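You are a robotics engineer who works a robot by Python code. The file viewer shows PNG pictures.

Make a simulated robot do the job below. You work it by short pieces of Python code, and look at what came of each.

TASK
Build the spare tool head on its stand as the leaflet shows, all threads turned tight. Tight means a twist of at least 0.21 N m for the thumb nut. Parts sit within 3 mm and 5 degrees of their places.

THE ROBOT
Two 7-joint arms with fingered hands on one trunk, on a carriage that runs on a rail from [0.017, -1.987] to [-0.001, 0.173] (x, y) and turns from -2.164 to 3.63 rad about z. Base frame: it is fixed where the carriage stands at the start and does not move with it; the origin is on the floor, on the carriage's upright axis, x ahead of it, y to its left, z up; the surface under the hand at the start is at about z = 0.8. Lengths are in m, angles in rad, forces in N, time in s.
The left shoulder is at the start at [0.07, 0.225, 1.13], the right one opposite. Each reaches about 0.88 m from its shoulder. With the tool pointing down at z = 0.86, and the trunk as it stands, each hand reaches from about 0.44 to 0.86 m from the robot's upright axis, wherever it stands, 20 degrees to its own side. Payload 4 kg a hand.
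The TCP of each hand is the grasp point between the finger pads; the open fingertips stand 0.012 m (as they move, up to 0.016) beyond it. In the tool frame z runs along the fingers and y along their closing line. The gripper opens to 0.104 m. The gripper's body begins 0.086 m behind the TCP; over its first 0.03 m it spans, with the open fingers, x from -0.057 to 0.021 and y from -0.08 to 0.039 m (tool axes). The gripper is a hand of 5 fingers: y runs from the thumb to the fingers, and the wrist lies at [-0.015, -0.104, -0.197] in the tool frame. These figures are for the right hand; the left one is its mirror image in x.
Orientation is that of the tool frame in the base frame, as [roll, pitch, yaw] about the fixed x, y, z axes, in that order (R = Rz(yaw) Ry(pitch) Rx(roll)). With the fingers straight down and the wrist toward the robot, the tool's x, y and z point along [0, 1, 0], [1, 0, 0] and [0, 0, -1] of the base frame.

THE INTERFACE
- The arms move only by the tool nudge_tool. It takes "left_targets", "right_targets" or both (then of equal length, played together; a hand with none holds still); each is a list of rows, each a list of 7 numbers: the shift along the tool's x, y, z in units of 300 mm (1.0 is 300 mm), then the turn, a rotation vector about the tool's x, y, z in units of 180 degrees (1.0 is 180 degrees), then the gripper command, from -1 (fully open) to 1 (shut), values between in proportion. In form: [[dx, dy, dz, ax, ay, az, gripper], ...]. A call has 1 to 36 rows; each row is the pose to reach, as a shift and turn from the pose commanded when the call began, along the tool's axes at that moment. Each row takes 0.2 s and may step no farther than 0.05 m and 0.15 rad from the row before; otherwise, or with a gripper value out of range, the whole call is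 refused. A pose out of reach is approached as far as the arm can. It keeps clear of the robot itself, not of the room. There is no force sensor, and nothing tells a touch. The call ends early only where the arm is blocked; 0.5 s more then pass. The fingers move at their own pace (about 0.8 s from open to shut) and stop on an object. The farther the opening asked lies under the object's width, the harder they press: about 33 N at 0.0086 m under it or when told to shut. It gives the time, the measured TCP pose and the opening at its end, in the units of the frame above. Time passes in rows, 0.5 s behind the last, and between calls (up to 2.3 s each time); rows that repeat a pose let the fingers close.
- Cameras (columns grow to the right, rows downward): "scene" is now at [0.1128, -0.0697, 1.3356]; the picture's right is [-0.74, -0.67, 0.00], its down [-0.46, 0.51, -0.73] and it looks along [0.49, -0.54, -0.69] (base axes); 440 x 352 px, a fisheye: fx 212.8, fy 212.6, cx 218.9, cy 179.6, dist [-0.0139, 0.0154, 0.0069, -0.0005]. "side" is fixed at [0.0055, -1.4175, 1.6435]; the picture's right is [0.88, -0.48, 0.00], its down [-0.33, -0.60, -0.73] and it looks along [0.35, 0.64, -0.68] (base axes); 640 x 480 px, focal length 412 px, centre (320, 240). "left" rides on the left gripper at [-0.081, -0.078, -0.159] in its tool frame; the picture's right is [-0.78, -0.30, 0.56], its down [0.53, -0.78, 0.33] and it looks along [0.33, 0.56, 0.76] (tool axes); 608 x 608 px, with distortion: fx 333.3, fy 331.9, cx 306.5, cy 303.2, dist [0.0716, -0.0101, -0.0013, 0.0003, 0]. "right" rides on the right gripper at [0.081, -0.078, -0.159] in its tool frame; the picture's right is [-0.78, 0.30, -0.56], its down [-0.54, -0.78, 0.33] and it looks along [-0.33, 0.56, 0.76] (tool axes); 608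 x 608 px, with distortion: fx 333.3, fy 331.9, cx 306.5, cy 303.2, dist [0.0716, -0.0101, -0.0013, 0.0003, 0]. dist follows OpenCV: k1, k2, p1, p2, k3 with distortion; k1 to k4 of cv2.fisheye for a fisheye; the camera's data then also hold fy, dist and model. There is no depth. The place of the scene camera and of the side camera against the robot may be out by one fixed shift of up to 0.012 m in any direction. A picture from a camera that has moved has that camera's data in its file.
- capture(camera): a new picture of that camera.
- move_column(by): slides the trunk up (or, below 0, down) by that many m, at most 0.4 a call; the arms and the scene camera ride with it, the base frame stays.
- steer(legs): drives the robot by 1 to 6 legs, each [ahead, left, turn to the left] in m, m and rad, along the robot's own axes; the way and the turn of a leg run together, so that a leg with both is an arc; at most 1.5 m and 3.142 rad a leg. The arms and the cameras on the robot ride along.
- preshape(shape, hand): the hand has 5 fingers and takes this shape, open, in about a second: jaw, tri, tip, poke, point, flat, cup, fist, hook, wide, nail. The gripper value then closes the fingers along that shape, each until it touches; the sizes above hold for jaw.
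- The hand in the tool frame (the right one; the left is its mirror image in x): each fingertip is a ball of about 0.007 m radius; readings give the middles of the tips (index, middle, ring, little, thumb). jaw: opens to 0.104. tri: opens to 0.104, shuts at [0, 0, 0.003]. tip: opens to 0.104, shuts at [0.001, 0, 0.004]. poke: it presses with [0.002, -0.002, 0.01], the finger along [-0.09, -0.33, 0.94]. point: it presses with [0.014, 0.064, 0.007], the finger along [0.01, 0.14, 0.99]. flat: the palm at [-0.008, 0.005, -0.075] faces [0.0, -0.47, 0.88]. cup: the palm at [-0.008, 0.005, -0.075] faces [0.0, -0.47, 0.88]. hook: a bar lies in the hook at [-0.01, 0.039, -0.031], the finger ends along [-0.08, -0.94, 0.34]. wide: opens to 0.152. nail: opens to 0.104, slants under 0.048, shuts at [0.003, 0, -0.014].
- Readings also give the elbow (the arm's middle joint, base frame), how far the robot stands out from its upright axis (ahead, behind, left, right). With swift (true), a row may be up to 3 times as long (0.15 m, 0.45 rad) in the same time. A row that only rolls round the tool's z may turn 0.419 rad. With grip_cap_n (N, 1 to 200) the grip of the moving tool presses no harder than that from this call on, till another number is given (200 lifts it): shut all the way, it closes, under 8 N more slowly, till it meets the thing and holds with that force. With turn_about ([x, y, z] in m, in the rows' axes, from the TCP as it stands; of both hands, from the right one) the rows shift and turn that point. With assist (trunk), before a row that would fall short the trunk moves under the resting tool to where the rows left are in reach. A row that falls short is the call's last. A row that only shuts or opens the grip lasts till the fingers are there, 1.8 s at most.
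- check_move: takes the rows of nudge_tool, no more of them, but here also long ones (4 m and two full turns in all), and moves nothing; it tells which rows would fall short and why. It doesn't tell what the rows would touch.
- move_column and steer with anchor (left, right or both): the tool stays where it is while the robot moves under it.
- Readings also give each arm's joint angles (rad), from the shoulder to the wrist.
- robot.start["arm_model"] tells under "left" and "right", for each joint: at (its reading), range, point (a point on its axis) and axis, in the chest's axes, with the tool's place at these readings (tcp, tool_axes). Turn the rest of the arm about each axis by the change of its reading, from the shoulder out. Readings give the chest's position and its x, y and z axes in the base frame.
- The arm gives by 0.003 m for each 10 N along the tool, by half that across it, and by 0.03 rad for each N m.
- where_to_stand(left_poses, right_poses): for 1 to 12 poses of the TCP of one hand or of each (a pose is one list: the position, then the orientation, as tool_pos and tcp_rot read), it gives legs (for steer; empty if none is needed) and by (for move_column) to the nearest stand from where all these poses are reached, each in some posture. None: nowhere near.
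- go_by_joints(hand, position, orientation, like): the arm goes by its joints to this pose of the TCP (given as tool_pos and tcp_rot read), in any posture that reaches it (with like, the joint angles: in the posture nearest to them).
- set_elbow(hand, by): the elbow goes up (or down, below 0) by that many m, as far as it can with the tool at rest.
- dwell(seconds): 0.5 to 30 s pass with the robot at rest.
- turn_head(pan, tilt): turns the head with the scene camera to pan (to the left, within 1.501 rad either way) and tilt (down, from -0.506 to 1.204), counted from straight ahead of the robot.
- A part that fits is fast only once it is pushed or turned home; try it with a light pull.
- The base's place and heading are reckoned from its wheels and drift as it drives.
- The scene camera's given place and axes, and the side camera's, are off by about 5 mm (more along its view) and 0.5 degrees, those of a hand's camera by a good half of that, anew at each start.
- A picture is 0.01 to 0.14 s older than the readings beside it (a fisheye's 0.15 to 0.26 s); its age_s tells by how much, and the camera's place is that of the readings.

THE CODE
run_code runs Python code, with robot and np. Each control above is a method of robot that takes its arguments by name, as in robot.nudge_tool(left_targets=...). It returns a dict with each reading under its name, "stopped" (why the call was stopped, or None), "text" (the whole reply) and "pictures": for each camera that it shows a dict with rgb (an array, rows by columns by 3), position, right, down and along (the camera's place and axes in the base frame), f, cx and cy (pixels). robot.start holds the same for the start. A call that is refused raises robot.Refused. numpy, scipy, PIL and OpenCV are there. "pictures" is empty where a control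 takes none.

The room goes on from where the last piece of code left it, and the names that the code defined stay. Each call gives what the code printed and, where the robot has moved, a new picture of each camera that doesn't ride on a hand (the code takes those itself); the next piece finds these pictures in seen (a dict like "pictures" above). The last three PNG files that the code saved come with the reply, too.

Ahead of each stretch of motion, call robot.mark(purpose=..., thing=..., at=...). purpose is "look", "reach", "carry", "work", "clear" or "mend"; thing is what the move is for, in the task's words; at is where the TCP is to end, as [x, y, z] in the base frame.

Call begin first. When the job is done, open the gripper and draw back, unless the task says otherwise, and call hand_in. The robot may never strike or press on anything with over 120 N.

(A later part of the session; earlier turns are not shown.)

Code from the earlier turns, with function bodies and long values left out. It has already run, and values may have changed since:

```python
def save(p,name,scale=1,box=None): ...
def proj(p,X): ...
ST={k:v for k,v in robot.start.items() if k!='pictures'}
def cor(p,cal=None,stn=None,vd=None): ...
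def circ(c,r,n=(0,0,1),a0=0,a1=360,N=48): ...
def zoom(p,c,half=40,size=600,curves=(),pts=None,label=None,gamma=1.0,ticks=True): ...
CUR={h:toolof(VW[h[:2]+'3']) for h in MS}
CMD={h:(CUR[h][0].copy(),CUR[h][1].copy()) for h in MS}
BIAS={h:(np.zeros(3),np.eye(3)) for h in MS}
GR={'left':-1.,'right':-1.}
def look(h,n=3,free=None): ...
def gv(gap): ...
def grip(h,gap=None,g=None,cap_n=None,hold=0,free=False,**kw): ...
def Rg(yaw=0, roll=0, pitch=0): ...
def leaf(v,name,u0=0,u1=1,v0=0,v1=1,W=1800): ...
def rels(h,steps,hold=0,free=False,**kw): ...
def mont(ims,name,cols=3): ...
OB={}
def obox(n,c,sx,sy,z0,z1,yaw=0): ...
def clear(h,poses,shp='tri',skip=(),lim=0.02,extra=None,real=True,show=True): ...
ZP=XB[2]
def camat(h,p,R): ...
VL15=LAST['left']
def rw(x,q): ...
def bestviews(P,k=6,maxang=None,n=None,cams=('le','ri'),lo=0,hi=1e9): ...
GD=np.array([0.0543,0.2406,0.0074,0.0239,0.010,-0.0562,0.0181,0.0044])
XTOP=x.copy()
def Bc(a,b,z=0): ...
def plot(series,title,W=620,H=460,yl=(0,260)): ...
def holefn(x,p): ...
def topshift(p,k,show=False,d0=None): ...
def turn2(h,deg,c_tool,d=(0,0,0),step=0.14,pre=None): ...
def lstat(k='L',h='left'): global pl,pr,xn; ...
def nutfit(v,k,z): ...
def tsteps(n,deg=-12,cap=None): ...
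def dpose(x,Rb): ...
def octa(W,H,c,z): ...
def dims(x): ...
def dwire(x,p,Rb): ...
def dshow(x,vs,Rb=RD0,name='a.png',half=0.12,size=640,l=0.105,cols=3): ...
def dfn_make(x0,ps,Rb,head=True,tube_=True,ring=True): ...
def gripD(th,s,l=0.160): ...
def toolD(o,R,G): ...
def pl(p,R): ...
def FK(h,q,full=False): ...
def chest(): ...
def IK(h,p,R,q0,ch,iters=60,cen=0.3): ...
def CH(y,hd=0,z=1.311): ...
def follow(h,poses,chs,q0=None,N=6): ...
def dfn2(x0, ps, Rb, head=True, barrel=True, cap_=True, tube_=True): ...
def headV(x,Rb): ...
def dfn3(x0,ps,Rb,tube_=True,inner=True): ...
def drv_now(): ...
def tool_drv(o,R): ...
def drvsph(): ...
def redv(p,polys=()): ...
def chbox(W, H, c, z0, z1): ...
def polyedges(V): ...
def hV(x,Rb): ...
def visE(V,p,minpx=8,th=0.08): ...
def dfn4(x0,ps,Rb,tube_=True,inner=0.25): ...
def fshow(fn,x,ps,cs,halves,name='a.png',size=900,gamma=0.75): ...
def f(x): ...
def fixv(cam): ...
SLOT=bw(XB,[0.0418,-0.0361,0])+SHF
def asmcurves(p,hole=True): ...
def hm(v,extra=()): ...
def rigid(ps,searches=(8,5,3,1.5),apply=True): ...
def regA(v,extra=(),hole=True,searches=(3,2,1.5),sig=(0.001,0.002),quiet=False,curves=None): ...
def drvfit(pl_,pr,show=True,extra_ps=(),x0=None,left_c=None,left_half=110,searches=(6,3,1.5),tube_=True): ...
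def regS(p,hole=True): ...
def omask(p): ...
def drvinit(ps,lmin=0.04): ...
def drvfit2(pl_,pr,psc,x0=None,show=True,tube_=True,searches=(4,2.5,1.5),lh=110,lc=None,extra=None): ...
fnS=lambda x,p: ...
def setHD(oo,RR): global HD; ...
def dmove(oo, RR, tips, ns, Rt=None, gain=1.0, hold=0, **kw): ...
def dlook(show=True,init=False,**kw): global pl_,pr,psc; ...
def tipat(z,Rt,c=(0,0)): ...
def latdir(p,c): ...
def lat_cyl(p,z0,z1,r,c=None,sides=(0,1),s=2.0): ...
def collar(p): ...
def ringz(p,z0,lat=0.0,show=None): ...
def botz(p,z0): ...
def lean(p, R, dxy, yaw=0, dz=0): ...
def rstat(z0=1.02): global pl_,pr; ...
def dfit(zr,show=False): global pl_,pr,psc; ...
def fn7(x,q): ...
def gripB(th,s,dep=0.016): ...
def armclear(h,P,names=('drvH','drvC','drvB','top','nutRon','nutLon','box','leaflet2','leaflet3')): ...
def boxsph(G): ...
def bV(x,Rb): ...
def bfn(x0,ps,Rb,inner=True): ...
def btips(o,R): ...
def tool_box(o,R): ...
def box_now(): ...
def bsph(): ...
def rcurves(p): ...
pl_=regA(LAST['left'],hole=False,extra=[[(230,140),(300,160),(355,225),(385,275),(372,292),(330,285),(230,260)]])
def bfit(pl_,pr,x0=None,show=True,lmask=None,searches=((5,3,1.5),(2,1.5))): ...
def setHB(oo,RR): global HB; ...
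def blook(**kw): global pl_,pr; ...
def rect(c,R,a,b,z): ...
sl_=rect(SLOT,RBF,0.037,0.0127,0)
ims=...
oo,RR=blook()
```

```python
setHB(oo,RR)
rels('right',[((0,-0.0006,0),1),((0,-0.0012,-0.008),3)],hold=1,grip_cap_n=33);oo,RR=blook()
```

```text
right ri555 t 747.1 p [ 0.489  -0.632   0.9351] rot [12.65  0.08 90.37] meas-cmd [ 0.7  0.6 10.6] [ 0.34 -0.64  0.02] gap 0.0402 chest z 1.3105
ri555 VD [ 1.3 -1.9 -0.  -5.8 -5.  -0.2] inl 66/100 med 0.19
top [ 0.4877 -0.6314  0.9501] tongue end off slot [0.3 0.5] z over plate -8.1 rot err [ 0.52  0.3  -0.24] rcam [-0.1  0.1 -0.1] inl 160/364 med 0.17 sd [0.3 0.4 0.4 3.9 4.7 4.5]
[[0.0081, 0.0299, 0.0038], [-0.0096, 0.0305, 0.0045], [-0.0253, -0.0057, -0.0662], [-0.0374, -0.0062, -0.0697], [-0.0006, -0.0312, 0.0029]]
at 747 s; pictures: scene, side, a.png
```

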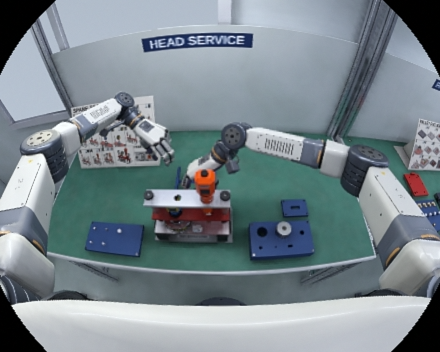

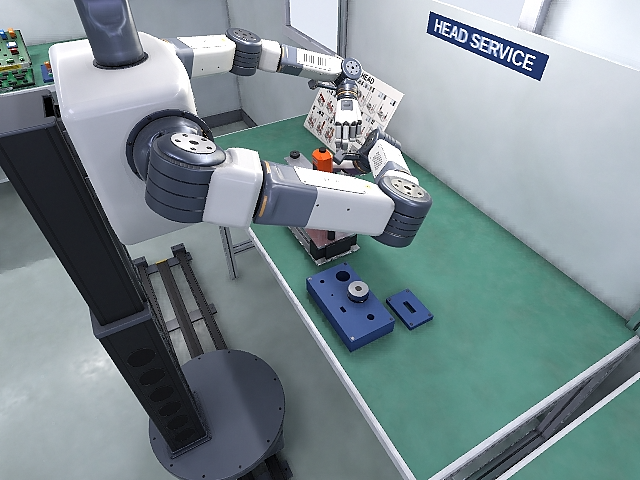

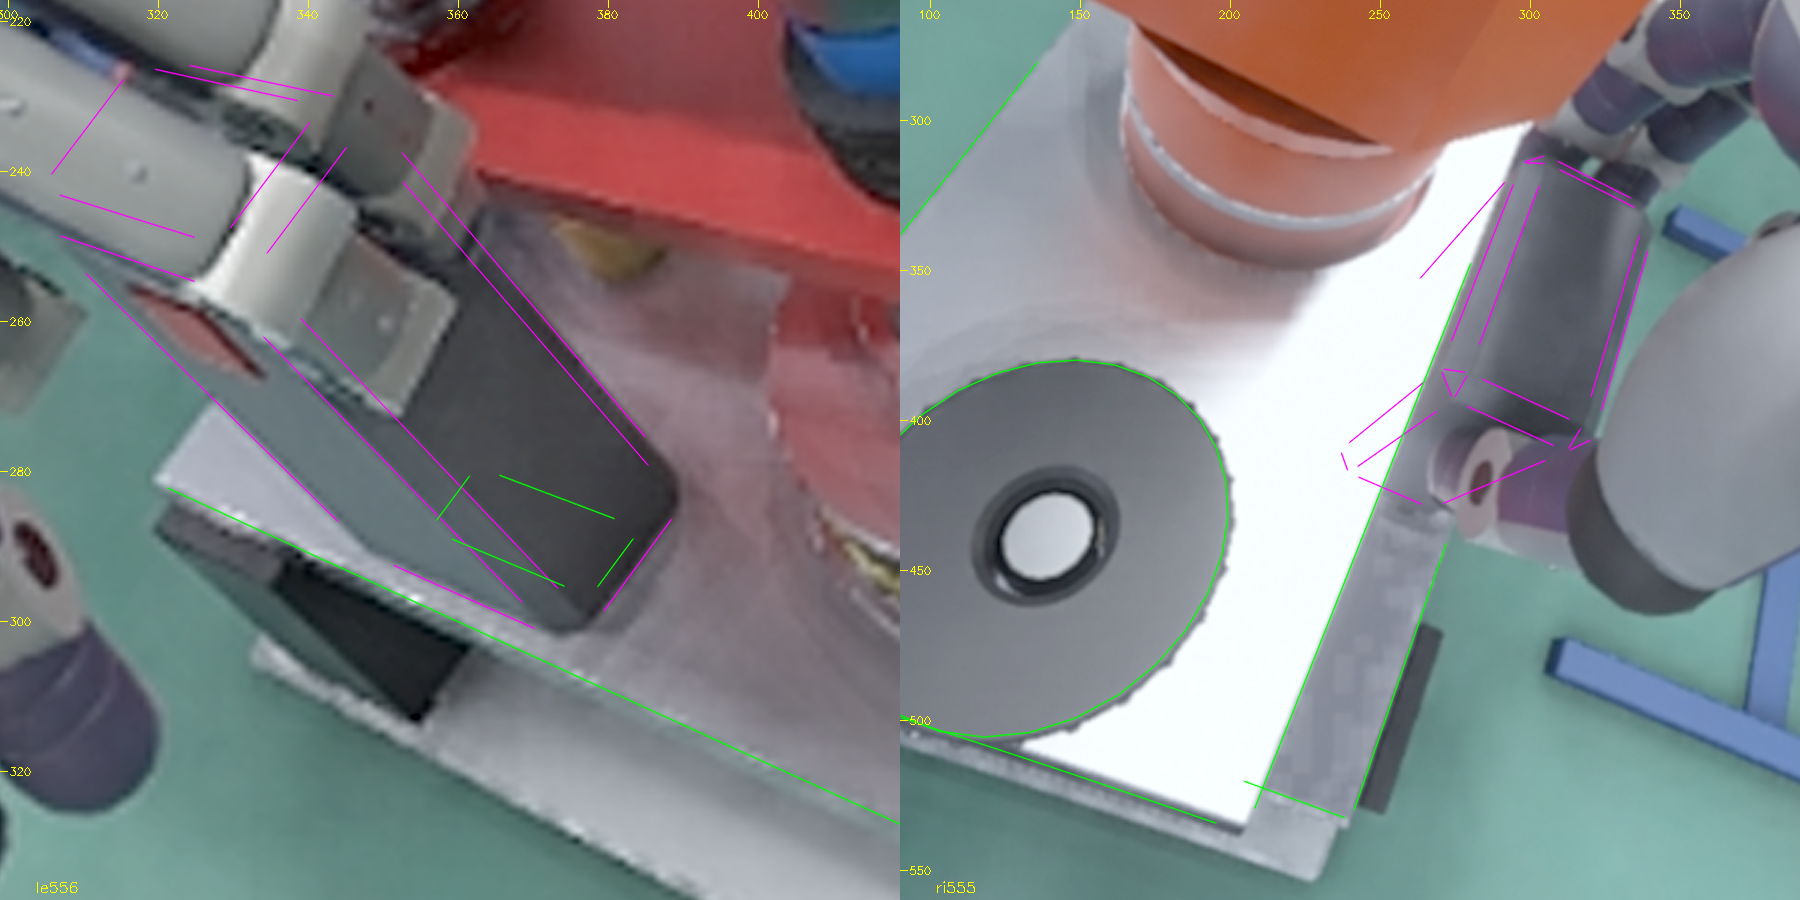

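```python
setHB(oo,RR)
rels('right',[((0.0003,0.0015,0.011),3),((0,0,0.004),1)],hold=1);oo,RR=blook()
```

```text
right ri557 t 748.2 p [ 0.4879 -0.6322  0.9369] rot [12.86  0.34 90.2 ] meas-cmd [-0.7 -1.1 -2.7] [ 0.08 -0.43 -0.15] gap 0.0391 chest z 1.3122
ri557 VD [ 2.1 -1.6  0.4 -5.7 -7.5 -1.1] inl 67/100 med 0.21
top [ 0.4877 -0.6315  0.9503] tongue end off slot [0.1 0.7] z over plate -8.0 rot err [0.65 0.38 0.01] rcam [-0.1  0.2 -0.3] inl 158/363 med 0.20 sd [0.3 0.4 0.4 3.2 4.9 4.9]
[[0.008, 0.03, 0.0039], [-0.0096, 0.0305, 0.0045], [-0.0253, -0.0057, -0.0662], [-0.0374, -0.0062, -0.0697], [-0.0006, -0.0312, 0.0029]]
at 748 s; pictures: scene, side, a.png
```

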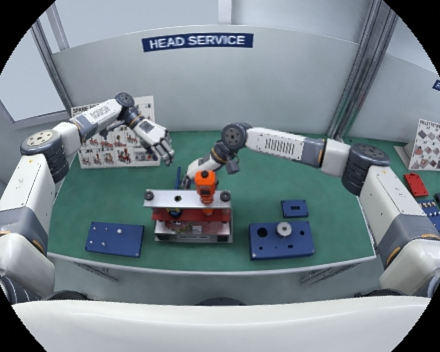

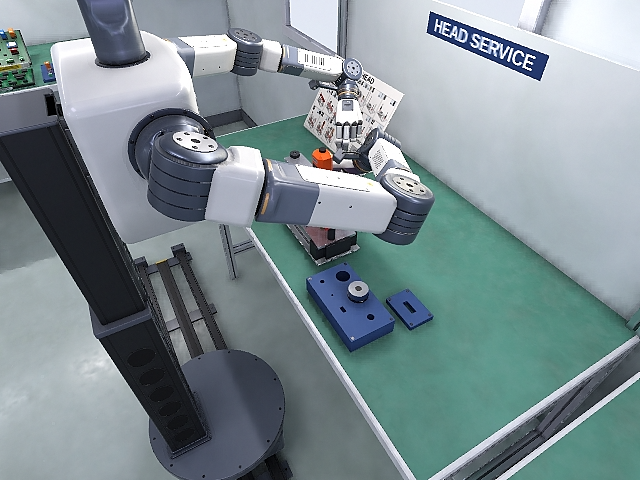

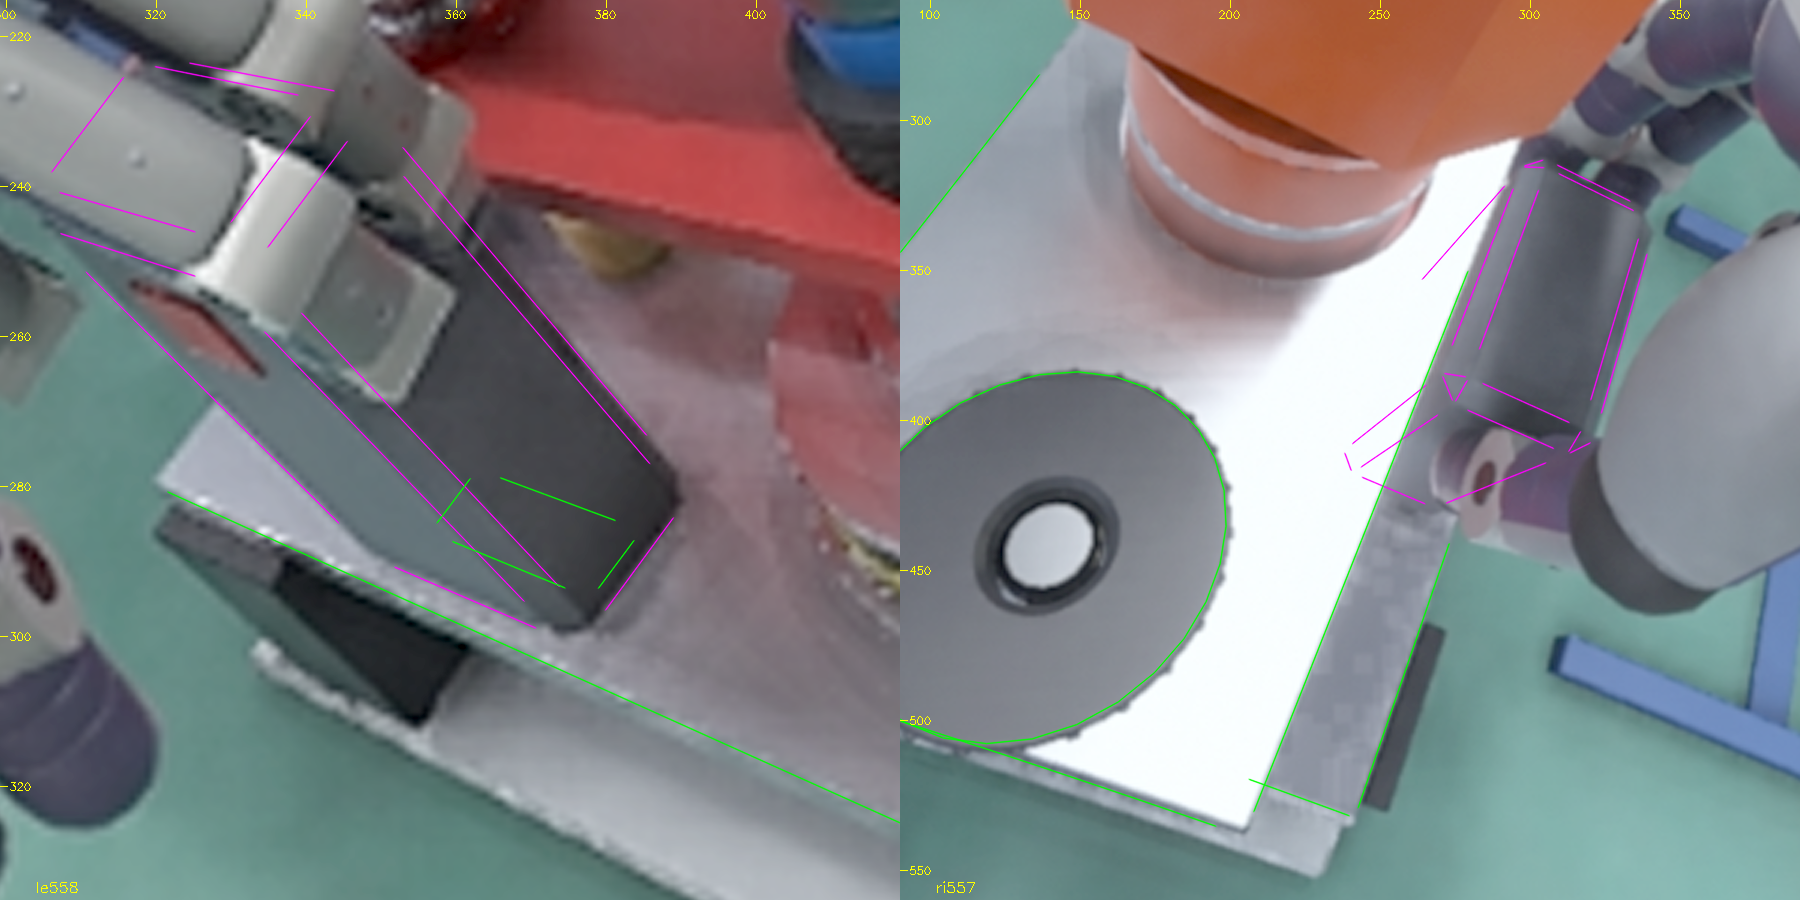

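```python
XBAT=(oo.copy(),RR.copy());obox('batt',oo,0.031,0.052,ZP,0.9503,0.45)
cA=np.array([0.3969,-0.8976,0.8657]);MID=rw(np.r_[XTOP[:3],0,0,XTOP[5]],[0,GD[3],0]);print(MID,OB['adaptor'],OB['cube'])
bv=bestviews(cA,40);sel=[]
for v in bv:
    p=cor(v);u=proj(p,circ(cA,0.025));m=hm(v)['mask'];ui=np.clip(u.round().astype(int),0,607)
    if m[ui[:,1],ui[:,0]].mean()<0.05 and (u>0).all() and (u<607).all() and all(np.linalg.norm(p['position']-cor(s)['position'])>0.06 for s in sel): sel.append(v)
print(sel);ims=[]
for v in sel[:8]+['ri492']:
    p=cor(v);L=np.linalg.norm(p['position']-cA);ims.append(zoom(p,cA-[0,0,0.01],half=0.04*333/L,size=620,gamma=0.75))
mont(ims,'a.png',3)
leaf(VL15,'b.png',0.335,0.50,0.67,0.98,1100)
for yw in (150,160,170):
  for ro,pi in((0,0),(0,-10),(-10,0)):
    R=Rg(yw,ro,pi);f0=(MID+[0,0,0.0135],R);o=follow('right',[CUR['right'],(np.array([0.55,-0.65,1.08]),Rg(130)),f0],[chest()]*3)
    q,e,m,P=IK('right',*f0,o[-1][0],chest())
    print(yw,ro,pi,round(e,4),round(m,2),q.round(2),armclear('right',P),{n:(round(v[0]*1000),v[1]) for n,v in clear('right',[(f0[0],R,gv(0.066))],show=False,lim=0.035).items()})
```

```text
[ 0.4343 -0.5722  0.9988] ('c', array([ 0.3969, -0.8976]), 0.028, 0.844, 0.866) ('b', array([ 0.4332, -0.5519]), array([0.0195, 0.0185]), 0.9413, 0.9832, 0.5)
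['le62', 'ri544', 'le184', 'le295', 'le493', 'ri27', 'le291', 'ri410', 'le179', 'le282', 'ri494', 'ri365', 'ri3', 'ri366']
Traceback (most recent call last):
  File "code415", line 16, in <module>
    print(yw,ro,pi,round(e,4),round(m,2),q.round(2),armclear('right',P),{n:(round(v[0]*1000),v[1]) for n,v in clear('right',[(f0[0],R,gv(0.066))],show=False,lim=0.035).items()})
                                                    ~~~~~~~~^^^^^^^^^^^
  File "code397", line 8, in armclear
    S=np.r_[seg(P[1],P[3],10),seg(P[3],P[5],12),seg(P[5],P[6],3)];d={n:float(sdf(OB[n],S).min()-0.05) for n in names};n=min(d,key=d.get);return n,round(d[n],3)
                                                                                 ~~^^^
KeyError: 'box'
at 748 s; pictures: a.png, b.png
```

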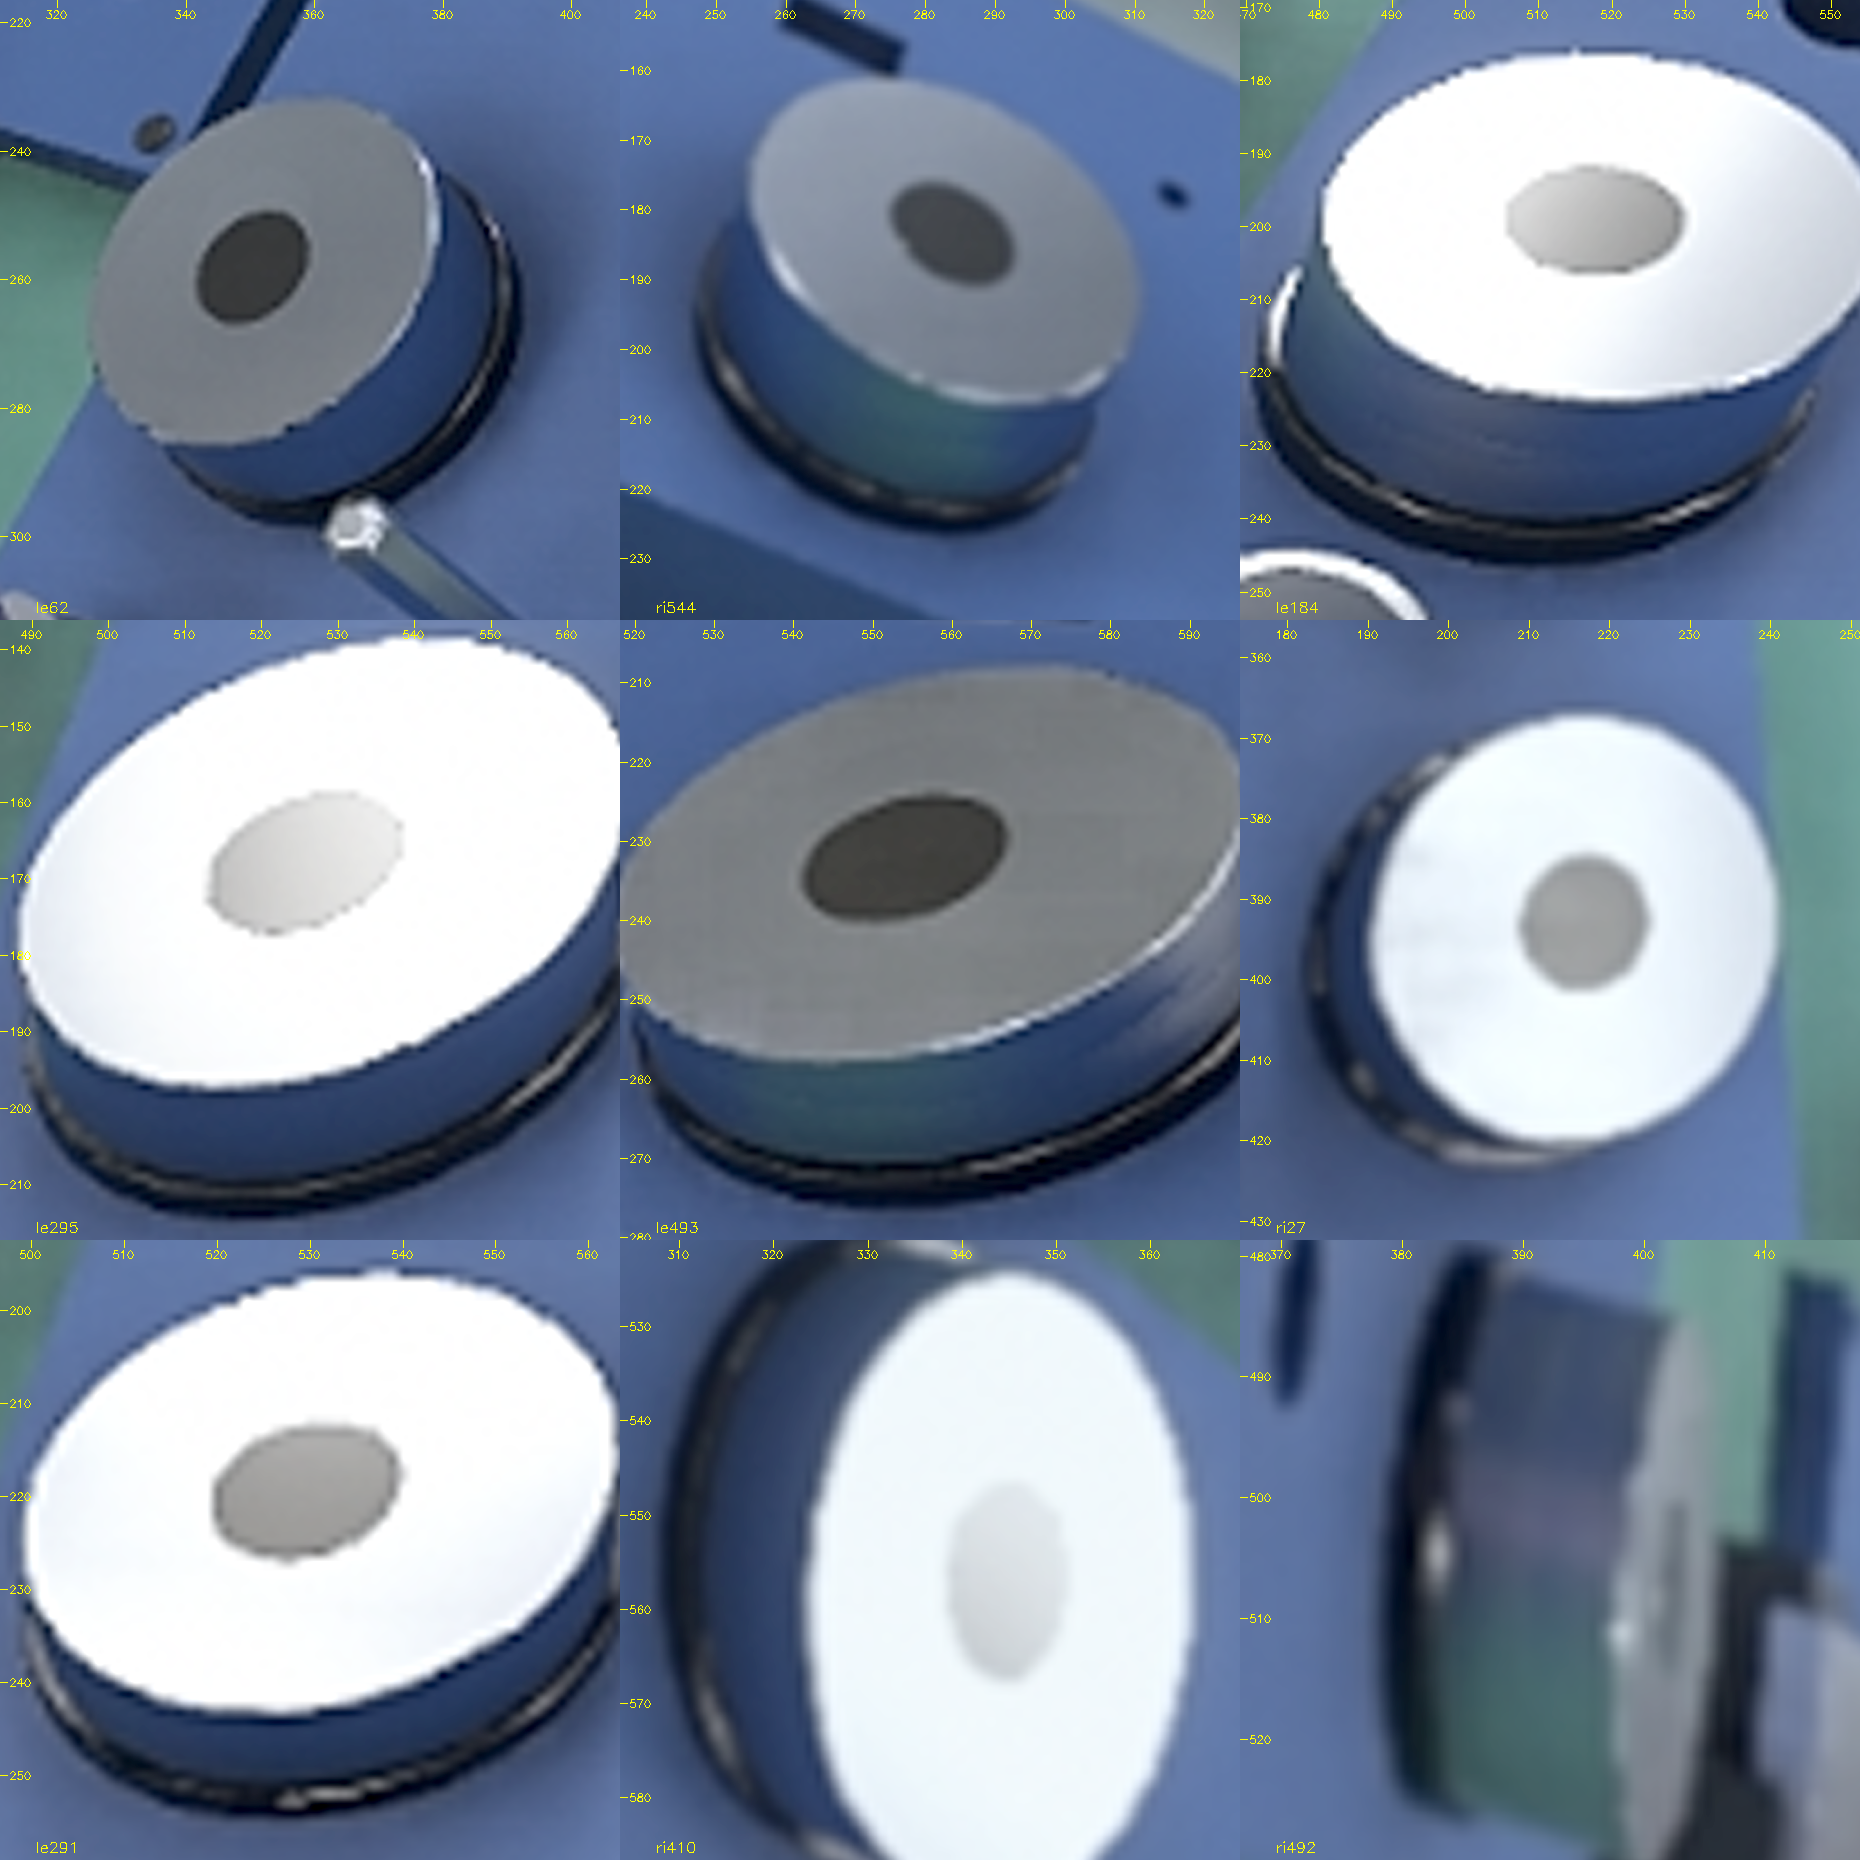

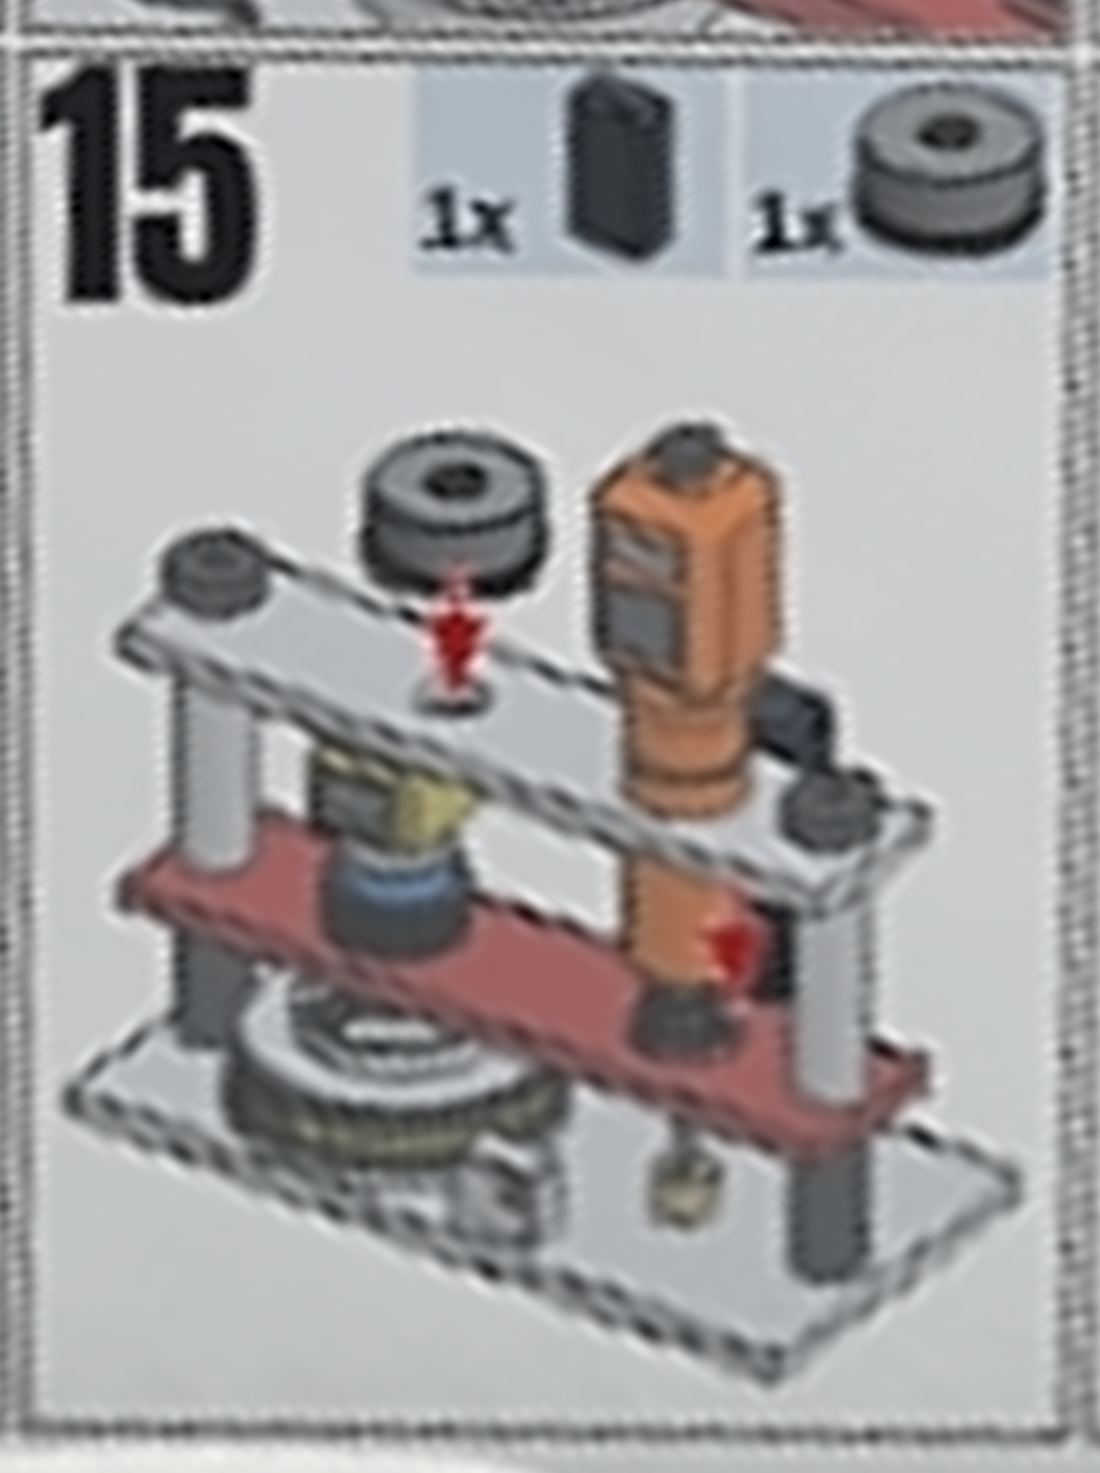

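```python
print({k:(np.round(np.array(v[0]),4) if 0 else str(v)[:200]) for k,v in OB.items()})
print(CMD)
print(GR, BIAS)
print([k for k in ST.keys()])
```

```text
{'table': "('b', array([ 0.6, -0.6]), array([0.33, 1.  ]), 0.7, 0.7995, 0)", 'postL': "('c', array([ 0.434 , -0.4892]), 0.004, np.float64(0.8577806306186164), np.float64(1.0122806306186165))", 'postR': "('c', array([ 0.4357, -0.7016]), 0.004, np.float64(0.8577806306186164), np.float64(1.0122806306186165))", 'ring': "('c', array([ 0.4343, -0.5512]), 0.05, np.float64(0.8577806306186164), np.float64(0.8847806306186164))", 'ring2': "('c', array([ 0.4343, -0.5512]), 0.03, np.float64(0.8577806306186164), np.float64(0.8907806306186165))", 'sensor': "('b', array([ 0.398 , -0.6158]), array([0.0085, 0.0135]), np.float64(0.8577806306186164), np.float64(0.8777806306186164), 0)", 'bush': "('c', array([ 0.4353, -0.6515]), 0.009, np.float64(0.8577806306186164), np.float64(0.8712806306186164))", 'rack': "('b', array([ 0.372 , -0.8957]), array([0.0625, 0.1025]), 0.798, 0.844, 0)", 'adaptor': "('c', array([ 0.3969, -0.8976]), 0.028, 0.844, 0.866)", 'peg': "('b', array([ 0.37, -0.3 ]), array([0.075, 0.11 ]), 0.798, 0.815, 0)", 'leaflet2': "('b', array([ 0.83, -0.21]), array([0.085, 0.22 ]), 0.798, 0.92, 0)", 'leaflet3': "('b', array([ 0.86, -0.21]), array([0.075, 0.22 ]), 0.798, 1.06, 0)", 'pin': "('c', array([ 0.4353, -0.6515]), 0.0036, np.float64(0.8577806306186164), np.float64(0.9252806306186164))", 'blkR': "('c', array([ 0.4357, -0.7016]), 0.0108, np.float64(0.8577806306186164), np.float64(0.9077806306186165))", 'blkL': "('c', array([ 0.434 , -0.4892]), 0.0108, np.float64(0.8577806306186164), np.float64(0.9077806306186165))", 'base': "('b', array([ 0.4448, -0.5953]), array([0.06  , 0.1222]), np.float64(0.8507806306186164),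 np.float64(0.8577806306186164), 0.45)", 'foot': "('b', array([ 0.4439, -0.5964]), array([0.0701, 0.136 ]), 0.7995, 0.8055, 0.45)", 'supL': "('b', array([ 0.4431, -0.4904]), array([0.067, 0.024]), 0.7995, np.float64(0.8567806306186164), 0.45)", 'supR': "('b', array([ 0.4448, -0.7024]), array([0.067, 0.024]), 0.7995, np.float64(0.8567806306186164), 0.45)", 'railR': "('b', array([ 0.63 , -0.665]), array([0.07  , 0.0055]), 0.7995, 0.81, 0.5)", 'railL': "('b', array([ 0.63 , -0.515]), array([0.07  , 0.0055]), 0.7995, 0.81, 0.5)", 'red': "('b', array([ 0.4351, -0.5951]), array([0.027 , 0.1202]), np.float64(0.9078806306186165), np.float64(0.9152806306186164), 0.3)", 'seat': "('c', array([ 0.4354, -0.6513]), 0.0146, np.float64(0.9152806306186164), np.float64(0.9182806306186164))", 'lens': "('c', array([ 0.4332, -0.5519]), 0.0211, np.float64(0.9152806306186164), np.float64(0.9315750846069967))", 'stub': "('c', array([ 0.4332, -0.5519]), 0.0124, np.float64(0.9152806306186164), np.float64(0.9494750846069967))", 'spring': "('c', array([ 0.4354, -0.6513]), 0.012, np.float64(0.9152806306186164), np.float64(0.9392806306186164))", 'blue': "('c', array([ 0.4332, -0.5519]), 0.017, np.float64(0.9315750846069967), np.float64(0.9405750846069967))", 'cube': "('b', array([ 0.4332, -0.5519]), array([0.0195, 0.0185]), 0.9413, 0.9832, 0.5)", 'silR': "('c', array([ 0.4357, -0.7016]), 0.0108, np.float64(0.9152806306186164), np.float64(0.9907806306186164))", 'silL': "('c', array([ 0.434 , -0.4892]), 0.0108, np.float64(0.9152806306186164), np.float64(0.9907806306186164))", 'top': "('b', array([ 0.4345, -0.5961]), array([0.0272, 0.1203]), 0.9914, 0.9988, 0.45)", 'nutRon': "('c', array([ 0.4358, -0.7017]), 0.0142, 0.9988, 1.014)", 'nutLon': "('c', array([ 0.4342, -0.4892]), 0.014, 0.9988, 1.014)", 'drvB':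 "('c', array([ 0.435, -0.652]), 0.021, 0.94, 1.04)", 'drvH': "('b', array([ 0.435, -0.652]), array([0.022, 0.023]), 1.037, 1.108, 0.46)", 'drvC': "('c', array([ 0.435, -0.652]), 0.009, 1.1, 1.116)", 'batt': "('b', array([ 0.4877, -0.6315]), array([0.0155, 0.026 ]), np.float64(0.8577806306186164), 0.9503, 0.45)"}
{'left': (array([ 0.5828, -0.5002,  0.9863]), array([[ 0.8683, -0.4793, -0.1277],
       [-0.496 , -0.8376, -0.2289],
       [ 0.0028,  0.2621, -0.965 ]])), 'right': (array([ 0.4885, -0.6311,  0.9395]), array([[-0.9732, -0.0061, -0.2299],
       [-0.0043,  1.    , -0.0084],
       [ 0.2299, -0.0072, -0.9732]]))}
{'left': 0.07692307692307687, 'right': 1.0} {'left': (array([ 0.0026,  0.0036, -0.    ]), array([[ 1.    ,  0.0013,  0.001 ],
       [-0.0013,  1.    , -0.0031],
       [-0.0011,  0.0031,  1.    ]])), 'right': (array([-0.0007, -0.003 , -0.0007]), array([[ 1.    , -0.0013, -0.0041],
       [ 0.0013,  1.    , -0.0001],
       [ 0.0041,  0.0001,  1.    ]]))}
['stopped', 'text', 'time_s', 'left_tool_pos', 'left_tcp_rot', 'left_finger_gap', 'left_shape', 'left_fingertips', 'left_joint angles', 'left_elbow', 'right_tool_pos', 'right_tcp_rot', 'right_finger_gap', 'right_shape', 'right_fingertips', 'right_joint angles', 'right_elbow', "right joints allow a turn about the tool's z of", 'trunk travel left (down, up)', 'robot x, y, heading', 'stands out', 'chest position', 'chest axes', 'head pan, tilt']
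at 748 s; pictures: none, as the robot has not moved
```

```python
import inspect
MID=np.array([0.4343,-0.5722,0.9988]);cA=np.array([0.3969,-0.8976,0.8657])
q0=np.array(ST['right_joint angles']);ch=chest()
NM=('drvH','drvC','drvB','top','nutRon','nutLon','batt','leaflet2','leaflet3')
for yaw in (20,45,60,120,135,150,165,180):
  for (ro,pi) in ((0,0),(0,15),(0,-15),(15,0),(-15,0)):
    R=Rg(yaw,ro,pi);p=MID+[0,0,0.0217-0.005]
    q,e,m,P=IK('right',p,R,q0,ch)
    if e>0.003: print(yaw,ro,pi,'no',round(e,3));continue
    b=clear('right',[(p,R,gv(0.05)),(p,R,gv(0.07))],skip=('top',),lim=0.05,show=False)
    print(yaw,ro,pi,round(m,2),q.round(2),{n:(round(v[0]*1000),v[1]) for n,v in sorted(b.items(),key=lambda t:t[1][0])[:3]},armclear('right',P,NM))
```

```text
20 0 0 0.5 [ 1.31  0.1  -1.65  1.91  0.65 -1.51  1.51] {'drvH': (2, 'palm'), 'drvC': (12, 'palm'), 'cube': (23, 'index')} ('drvH', 0.025)
20 0 15 0.39 [ 1.01  0.14 -1.56  2.03  0.13 -1.62  1.38] {'drvH': (-8, 'palm'), 'drvC': (8, 'palm'), 'cube': (18, 'thumb')} ('drvH', 0.034)
20 0 -15 0.45 [ 1.49  0.05 -1.73  1.74  1.08 -1.35  1.43] {'drvH': (11, 'palm'), 'cube': (14, 'index'), 'drvC': (28, 'palm')} ('drvH', 0.031)
20 15 0 0.53 [ 1.2   0.26 -1.57  1.98  0.6  -1.29  1.53] {'drvH': (-20, 'palm'), 'drvC': (-16, 'palm'), 'drvB': (10, 'little')} ('drvH', 0.008)
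20 -15 0 0.32 [ 1.49 -0.08 -1.81  1.81  0.78 -1.61  1.54] {'cube': (21, 'index'), 'drvH': (22, 'little'), 'drvB': (38, 'little')} ('drvH', 0.048)
45 0 0 0.58 [ 1.37  0.21 -1.68  1.93  0.76 -1.15  1.1 ] {'drvH': (7, 'palm'), 'drvC': (15, 'palm'), 'cube': (21, 'index')} ('drvH', 0.014)
45 0 15 0.45 [ 1.07  0.32 -1.54  2.06  0.33 -1.16  1.05] {'drvH': (-9, 'palm'), 'drvC': (-6, 'palm'), 'cube': (24, 'thumb')} ('drvH', 0.008)
45 0 -15 0.49 [ 1.51  0.09 -1.75  1.73  1.17 -1.16  0.96] {'cube': (11, 'index'), 'drvH': (19, 'thumb'), 'nutLon': (28, 'index')} ('drvC', 0.028)
45 15 0 0.62 [ 1.35  0.32 -1.67  1.9   0.92 -0.89  1.06] {'drvH': (-5, 'palm'), 'drvC': (2, 'palm'), 'drvB': (20, 'thumb')} ('drvC', -0.006)
45 -15 0 0.48 [ 1.38  0.08 -1.73  1.92  0.64 -1.4   1.09] {'cube': (19, 'index'), 'drvH': (22, 'thumb'), 'nutLon': (27, 'index')} ('drvH', 0.03)
60 0 0 0.62 [ 1.4   0.25 -1.7   1.89  0.92 -0.96  0.78] {'drvH': (3, 'thumb'), 'drvB': (15, 'thumb'), 'drvC': (19, 'palm')} ('drvC', 0.005)
60 0 15 0.5 [ 1.14  0.39 -1.56  2.01  0.55 -0.87  0.79] {'drvH': (-9, 'thumb'), 'drvC': (-8, 'palm'), 'drvB': (12, 'thumb')} ('drvH', -0.008)
60 0 -15 0.51 [ 1.49  0.11 -1.72  1.71  1.24 -1.1   0.63] {'drvH': (9, 'thumb'), 'cube': (11, 'index'), 'nutLon': (18, 'index')} ('drvC', 0.026)
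60 15 0 0.71 [ 1.35  0.32 -1.66  1.8   1.22 -0.79  0.59] {'drvH': (-7, 'thumb'), 'drvC': (8, 'thumb'), 'drvB': (9, 'thumb')} ('drvC', -0.006)
60 -15 0 0.56 [ 1.4   0.16 -1.73  1.95  0.68 -1.19  0.85] {'drvH': (9, 'thumb'), 'drvB': (19, 'thumb'), 'nutLon': (19, 'index')} ('drvH', 0.02)
120 0 0 0.57 [ 1.32  0.17 -1.54  1.5   1.81 -1.09 -0.89] {'drvH': (-1, 'thumb'), 'drvB': (11, 'thumb'), 'drvC': (19, 'thumb')} ('drvH', 0.016)
120 0 15 0.64 [ 1.15  0.24 -1.38  1.46  1.93 -1.1  -1.11] {'drvH': (-12, 'thumb'), 'drvB': (5, 'thumb'), 'drvC': (12, 'thumb')} ('drvH', 0.008)
120 0 -15 0.46 [ 1.44  0.06 -1.65  1.49  1.7  -1.17 -0.71] {'drvH': (8, 'thumb'), 'cube': (11, 'middle'), 'drvB': (16, 'thumb')} ('drvH', 0.034)
120 15 0 0.45 [ 1.31  0.05 -1.52  1.23  1.98 -1.32 -0.93] {'drvH': (6, 'thumb'), 'drvB': (16, 'thumb'), 'nutLon': (19, 'middle')} ('drvH', 0.032)
120 -15 0 0.68 [ 1.33  0.28 -1.6   1.72  1.58 -0.87 -0.83] {'drvH': (-9, 'thumb'), 'drvB': (4, 'thumb'), 'drvC': (6, 'thumb')} ('drvC', 0.002)
135 0 0 0.5 [ 1.31  0.1  -1.52  1.37  1.9  -1.27 -1.19] {'drvH': (7, 'thumb'), 'cube': (21, 'middle'), 'drvB': (23, 'thumb')} ('drvH', 0.024)
135 0 15 0.53 [ 1.18  0.13 -1.39  1.27  2.05 -1.32 -1.37] {'drvH': (3, 'thumb'), 'drvB': (21, 'thumb'), 'cube': (24, 'thumb')} ('drvH', 0.025)
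135 0 -15 0.42 [ 1.42  0.02 -1.62  1.43  1.75 -1.27 -1.  ] {'cube': (11, 'middle'), 'drvH': (16, 'thumb'), 'drvB': (26, 'thumb')} ('drvH', 0.038)
135 15 0 0.34 [ 1.33 -0.06 -1.54  1.08  2.02 -1.5  -1.18] {'drvH': (19, 'thumb'), 'cube': (19, 'middle'), 'nutLon': (25, 'little')} ('drvH', 0.045)
135 -15 0 0.63 [ 1.28  0.23 -1.52  1.6   1.76 -1.04 -1.21] {'drvH': (-7, 'thumb'), 'drvC': (9, 'thumb'), 'drvB': (15, 'thumb')} ('drvC', 0.007)
150 0 0 0.41 [ 1.32  0.01 -1.51  1.24  1.95 -1.44 -1.45] {'drvH': (17, 'thumb'), 'cube': (21, 'middle'), 'nutLon': (35, 'little')} ('drvH', 0.034)
150 0 15 0.4 [ 1.23 -0.   -1.42  1.06  2.1  -1.55 -1.6 ] {'drvH': (18, 'thumb'), 'cube': (21, 'thumb'), 'drvB': (35, 'thumb')} ('drvH', 0.039)
150 0 -15 0.38 [ 1.42 -0.02 -1.61  1.37  1.79 -1.37 -1.27] {'cube': (13, 'middle'), 'drvH': (24, 'thumb'), 'nutLon': (27, 'little')} ('drvH', 0.043)
150 15 0 0.23 [ 1.35 -0.17 -1.58  0.93  2.04 -1.66 -1.42] {'cube': (19, 'middle'), 'nutLon': (20, 'little'), 'postL': (26, 'little')} ('drvH', 0.058)
150 -15 0 0.57 [ 1.27  0.17 -1.48  1.47  1.87 -1.23 -1.52] {'drvH': (-2, 'thumb'), 'drvC': (15, 'thumb'), 'cube': (21, 'index')} ('drvH', 0.015)
165 0 0 0.32 [ 1.35 -0.08 -1.55  1.11  2.   -1.58 -1.7 ] {'cube': (22, 'middle'), 'drvH': (28, 'thumb'), 'nutLon': (37, 'little')} ('drvH', 0.045)
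165 0 15 0.26 [ 1.29 -0.14 -1.52  0.85  2.17 -1.74 -1.86] {'cube': (18, 'thumb'), 'drvH': (28, 'palm'), 'nutLon': (42, 'little')} ('drvH', 0.053)
165 0 -15 0.34 [ 1.42 -0.06 -1.62  1.32  1.81 -1.47 -1.52] {'cube': (14, 'middle'), 'drvH': (31, 'thumb'), 'nutLon': (31, 'little')} ('drvH', 0.048)
165 15 0 0.12 [ 1.39 -0.28 -1.67  0.81  2.07 -1.77 -1.67] {'cube': (20, 'middle'), 'nutLon': (21, 'little'), 'postL': (27, 'little')} ('drvC', 0.065)
165 -15 0 0.48 [ 1.27  0.08 -1.46  1.33  1.93 -1.41 -1.79] {'drvH': (4, 'thumb'), 'drvC': (19, 'palm'), 'cube': (22, 'index')} ('drvH', 0.023)
180 0 0 0.23 [ 1.4  -0.17 -1.64  1.01  2.05 -1.69 -1.95] {'cube': (24, 'middle'), 'drvH': (36, 'index'), 'nutLon': (42, 'little')} ('drvH', 0.056)
180 0 15 0.09 [ 1.35 -0.31 -1.67  0.61  2.22 -1.92 -2.13] {'cube': (17, 'thumb'), 'drvH': (36, 'index'), 'nutLon': (44, 'little')} ('drvC', 0.056)
180 0 -15 0.3 [ 1.44 -0.1  -1.64  1.28  1.84 -1.55 -1.77] {'cube': (15, 'middle'), 'drvH': (36, 'thumb'), 'nutLon': (40, 'little')} ('drvH', 0.053)
180 15 0 0.03 [ 1.43 -0.38 -1.76  0.72  2.07 -1.87 -1.92] {'cube': (22, 'middle'), 'nutLon': (27, 'little'), 'postL': (35, 'little')} ('drvC', 0.068)
180 -15 0 0.39 [ 1.31 -0.01 -1.5   1.2   1.99 -1.57 -2.04] {'drvH': (10, 'palm'), 'cube': (23, 'index'), 'drvC': (23, 'palm')} ('drvH', 0.033)
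at 748 s; pictures: none, as the robot has not moved
```

```python
for yaw in (60,90,110,130,145,160):
    R=Rg(yaw,0,0);p=cA+[0,0,-0.005]
    q,e,m,P=IK('right',p,R,q0,ch)
    b=clear('right',[(p,R,gv(0.05)),(p,R,gv(0.07))],skip=('adaptor',),lim=0.05,show=False)
    print(yaw,round(e,4),round(m,2),q.round(2),{n:(round(v[0]*1000),v[1]) for n,v in sorted(b.items(),key=lambda t:t[1][0])[:3]},armclear('right',P,NM),P[3].round(2), camat('right',p+[0,0,0.04],R) if 0 else '')
Rn=CMD['right'][1];pn=CMD['right'][0]+BIAS['right'][0]
for g_ in (0.062,0.066,0.072):
    clear('right',[(pn,BIAS['right'][1]@Rn,gv(g_))],skip=('batt',),lim=0.03)
    clear('right',[(pn,BIAS['right'][1]@Rn,gv(g_))],lim=0.012)
```

```text
60 0.0 0.5 [ 0.88  1.15 -1.62  2.02  1.02 -0.46 -0.06] {'rack': (6, 'index')} ('top', 0.203) [ 0.2  -1.23  1.21] 
90 0.0 0.66 [ 0.89  1.08 -1.52  1.85  1.7  -0.72 -1.08] {'rack': (6, 'index')} ('top', 0.203) [ 0.22 -1.21  1.2 ] 
110 0.0 0.76 [ 0.9   0.99 -1.48  1.75  1.81 -0.97 -1.43] {'rack': (6, 'index')} ('nutRon', 0.194) [ 0.24 -1.2   1.19] 
130 0.0 0.82 [ 0.97  0.89 -1.53  1.66  1.84 -1.19 -1.7 ] {'rack': (6, 'index')} ('top', 0.177) [ 0.27 -1.18  1.18] 
145 0.0 0.69 [ 1.04  0.82 -1.59  1.61  1.84 -1.31 -1.88] {'rack': (6, 'index')} ('top', 0.161) [ 0.29 -1.16  1.19] 
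160 0.0 0.57 [ 1.07  0.75 -1.63  1.58  1.8  -1.44 -2.04] {'rack': (6, 'index')} ('top', 0.142) [ 0.31 -1.14  1.19] 
right clear: {'top': (np.float64(17.7), 'index', 0), 'red': (np.float64(19.6), 'index', 0), 'cube': (np.float64(26.4), 'index', 0), 'drvH': (np.float64(27.6), 'cam', 0), 'drvB': (np.float64(28.2), 'thumb', 0)}
right clear: {'batt': (np.float64(2.3), 'middle', 0)}
right clear: {'top': (np.float64(17.7), 'index', 0), 'red': (np.float64(19.6), 'index', 0), 'cube': (np.float64(25.4), 'index', 0), 'drvH': (np.float64(27.6), 'cam', 0), 'drvB': (np.float64(29.0), 'thumb', 0)}
right clear: {'batt': (np.float64(4.3), 'middle', 0)}
right clear: {'top': (np.float64(17.7), 'index', 0), 'red': (np.float64(19.6), 'index', 0), 'cube': (np.float64(24.1), 'index', 0), 'drvH': (np.float64(27.6), 'cam', 0)}
right clear: {'batt': (np.float64(7.3), 'middle', 0)}
at 748 s; pictures: none, as the robot has not moved
```

```python
robot.mark(purpose="clear",thing="battery",at=[0.488,-0.632,0.938])
grip('right',gap=0.072,cap_n=12)
print(np.round(ST['right_fingertips'],4), ST['right_finger_gap'], ST['right_tool_pos'], ST['right_tcp_rot'])
vr=look('right');vl=look('left')
cb=np.array([0.4877,-0.6315,0.94])
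mont([zoom(vr,cb,half=170,size=600),zoom(vl,cb,half=110,size=600)],'a.png',cols=2)
```

```text
right ri559 t 749.8 p [ 0.4874 -0.6328  0.9391] rot [12.79  0.23 90.33] meas-cmd [-1.2 -1.7 -0.5] [ 0.19 -0.5  -0.02] gap 0.0716 chest z 1.3125
 tips [[0.0085, 0.0429, 0.0044], [-0.0091, 0.0432, 0.0037], [-0.0253, -0.0069, -0.0574], [-0.0359, -0.0083, -0.0629], [-0.0014, -0.0458, 0.003]]
[[ 0.0085  0.0429  0.0044]
 [-0.0091  0.0432  0.0037]
 [-0.0253 -0.0069 -0.0574]
 [-0.0359 -0.0083 -0.0629]
 [-0.0014 -0.0458  0.003 ]] 0.0716 [0.4862, -0.6322, 0.9392] [-3.137, -0.22, -3.136]
Traceback (most recent call last):
  File "code421", line 6, in <module>
    mont([zoom(vr,cb,half=170,size=600),zoom(vl,cb,half=110,size=600)],'a.png',cols=2)
          ~~~~^^^^^^^^^^^^^^^^^^^^^^^^^
  File "code11", line 63, in zoom
    if len(c)==3:c=proj(p,c)
                   ~~~~^^^^^
  File "code2", line 12, in proj
    Xc=(X.reshape(-1,3)-p['position'])@camR(p).T
                        ~^^^^^^^^^^^^
TypeError: string indices must be integers, not 'str'
at 750 s; pictures: scene, side
```

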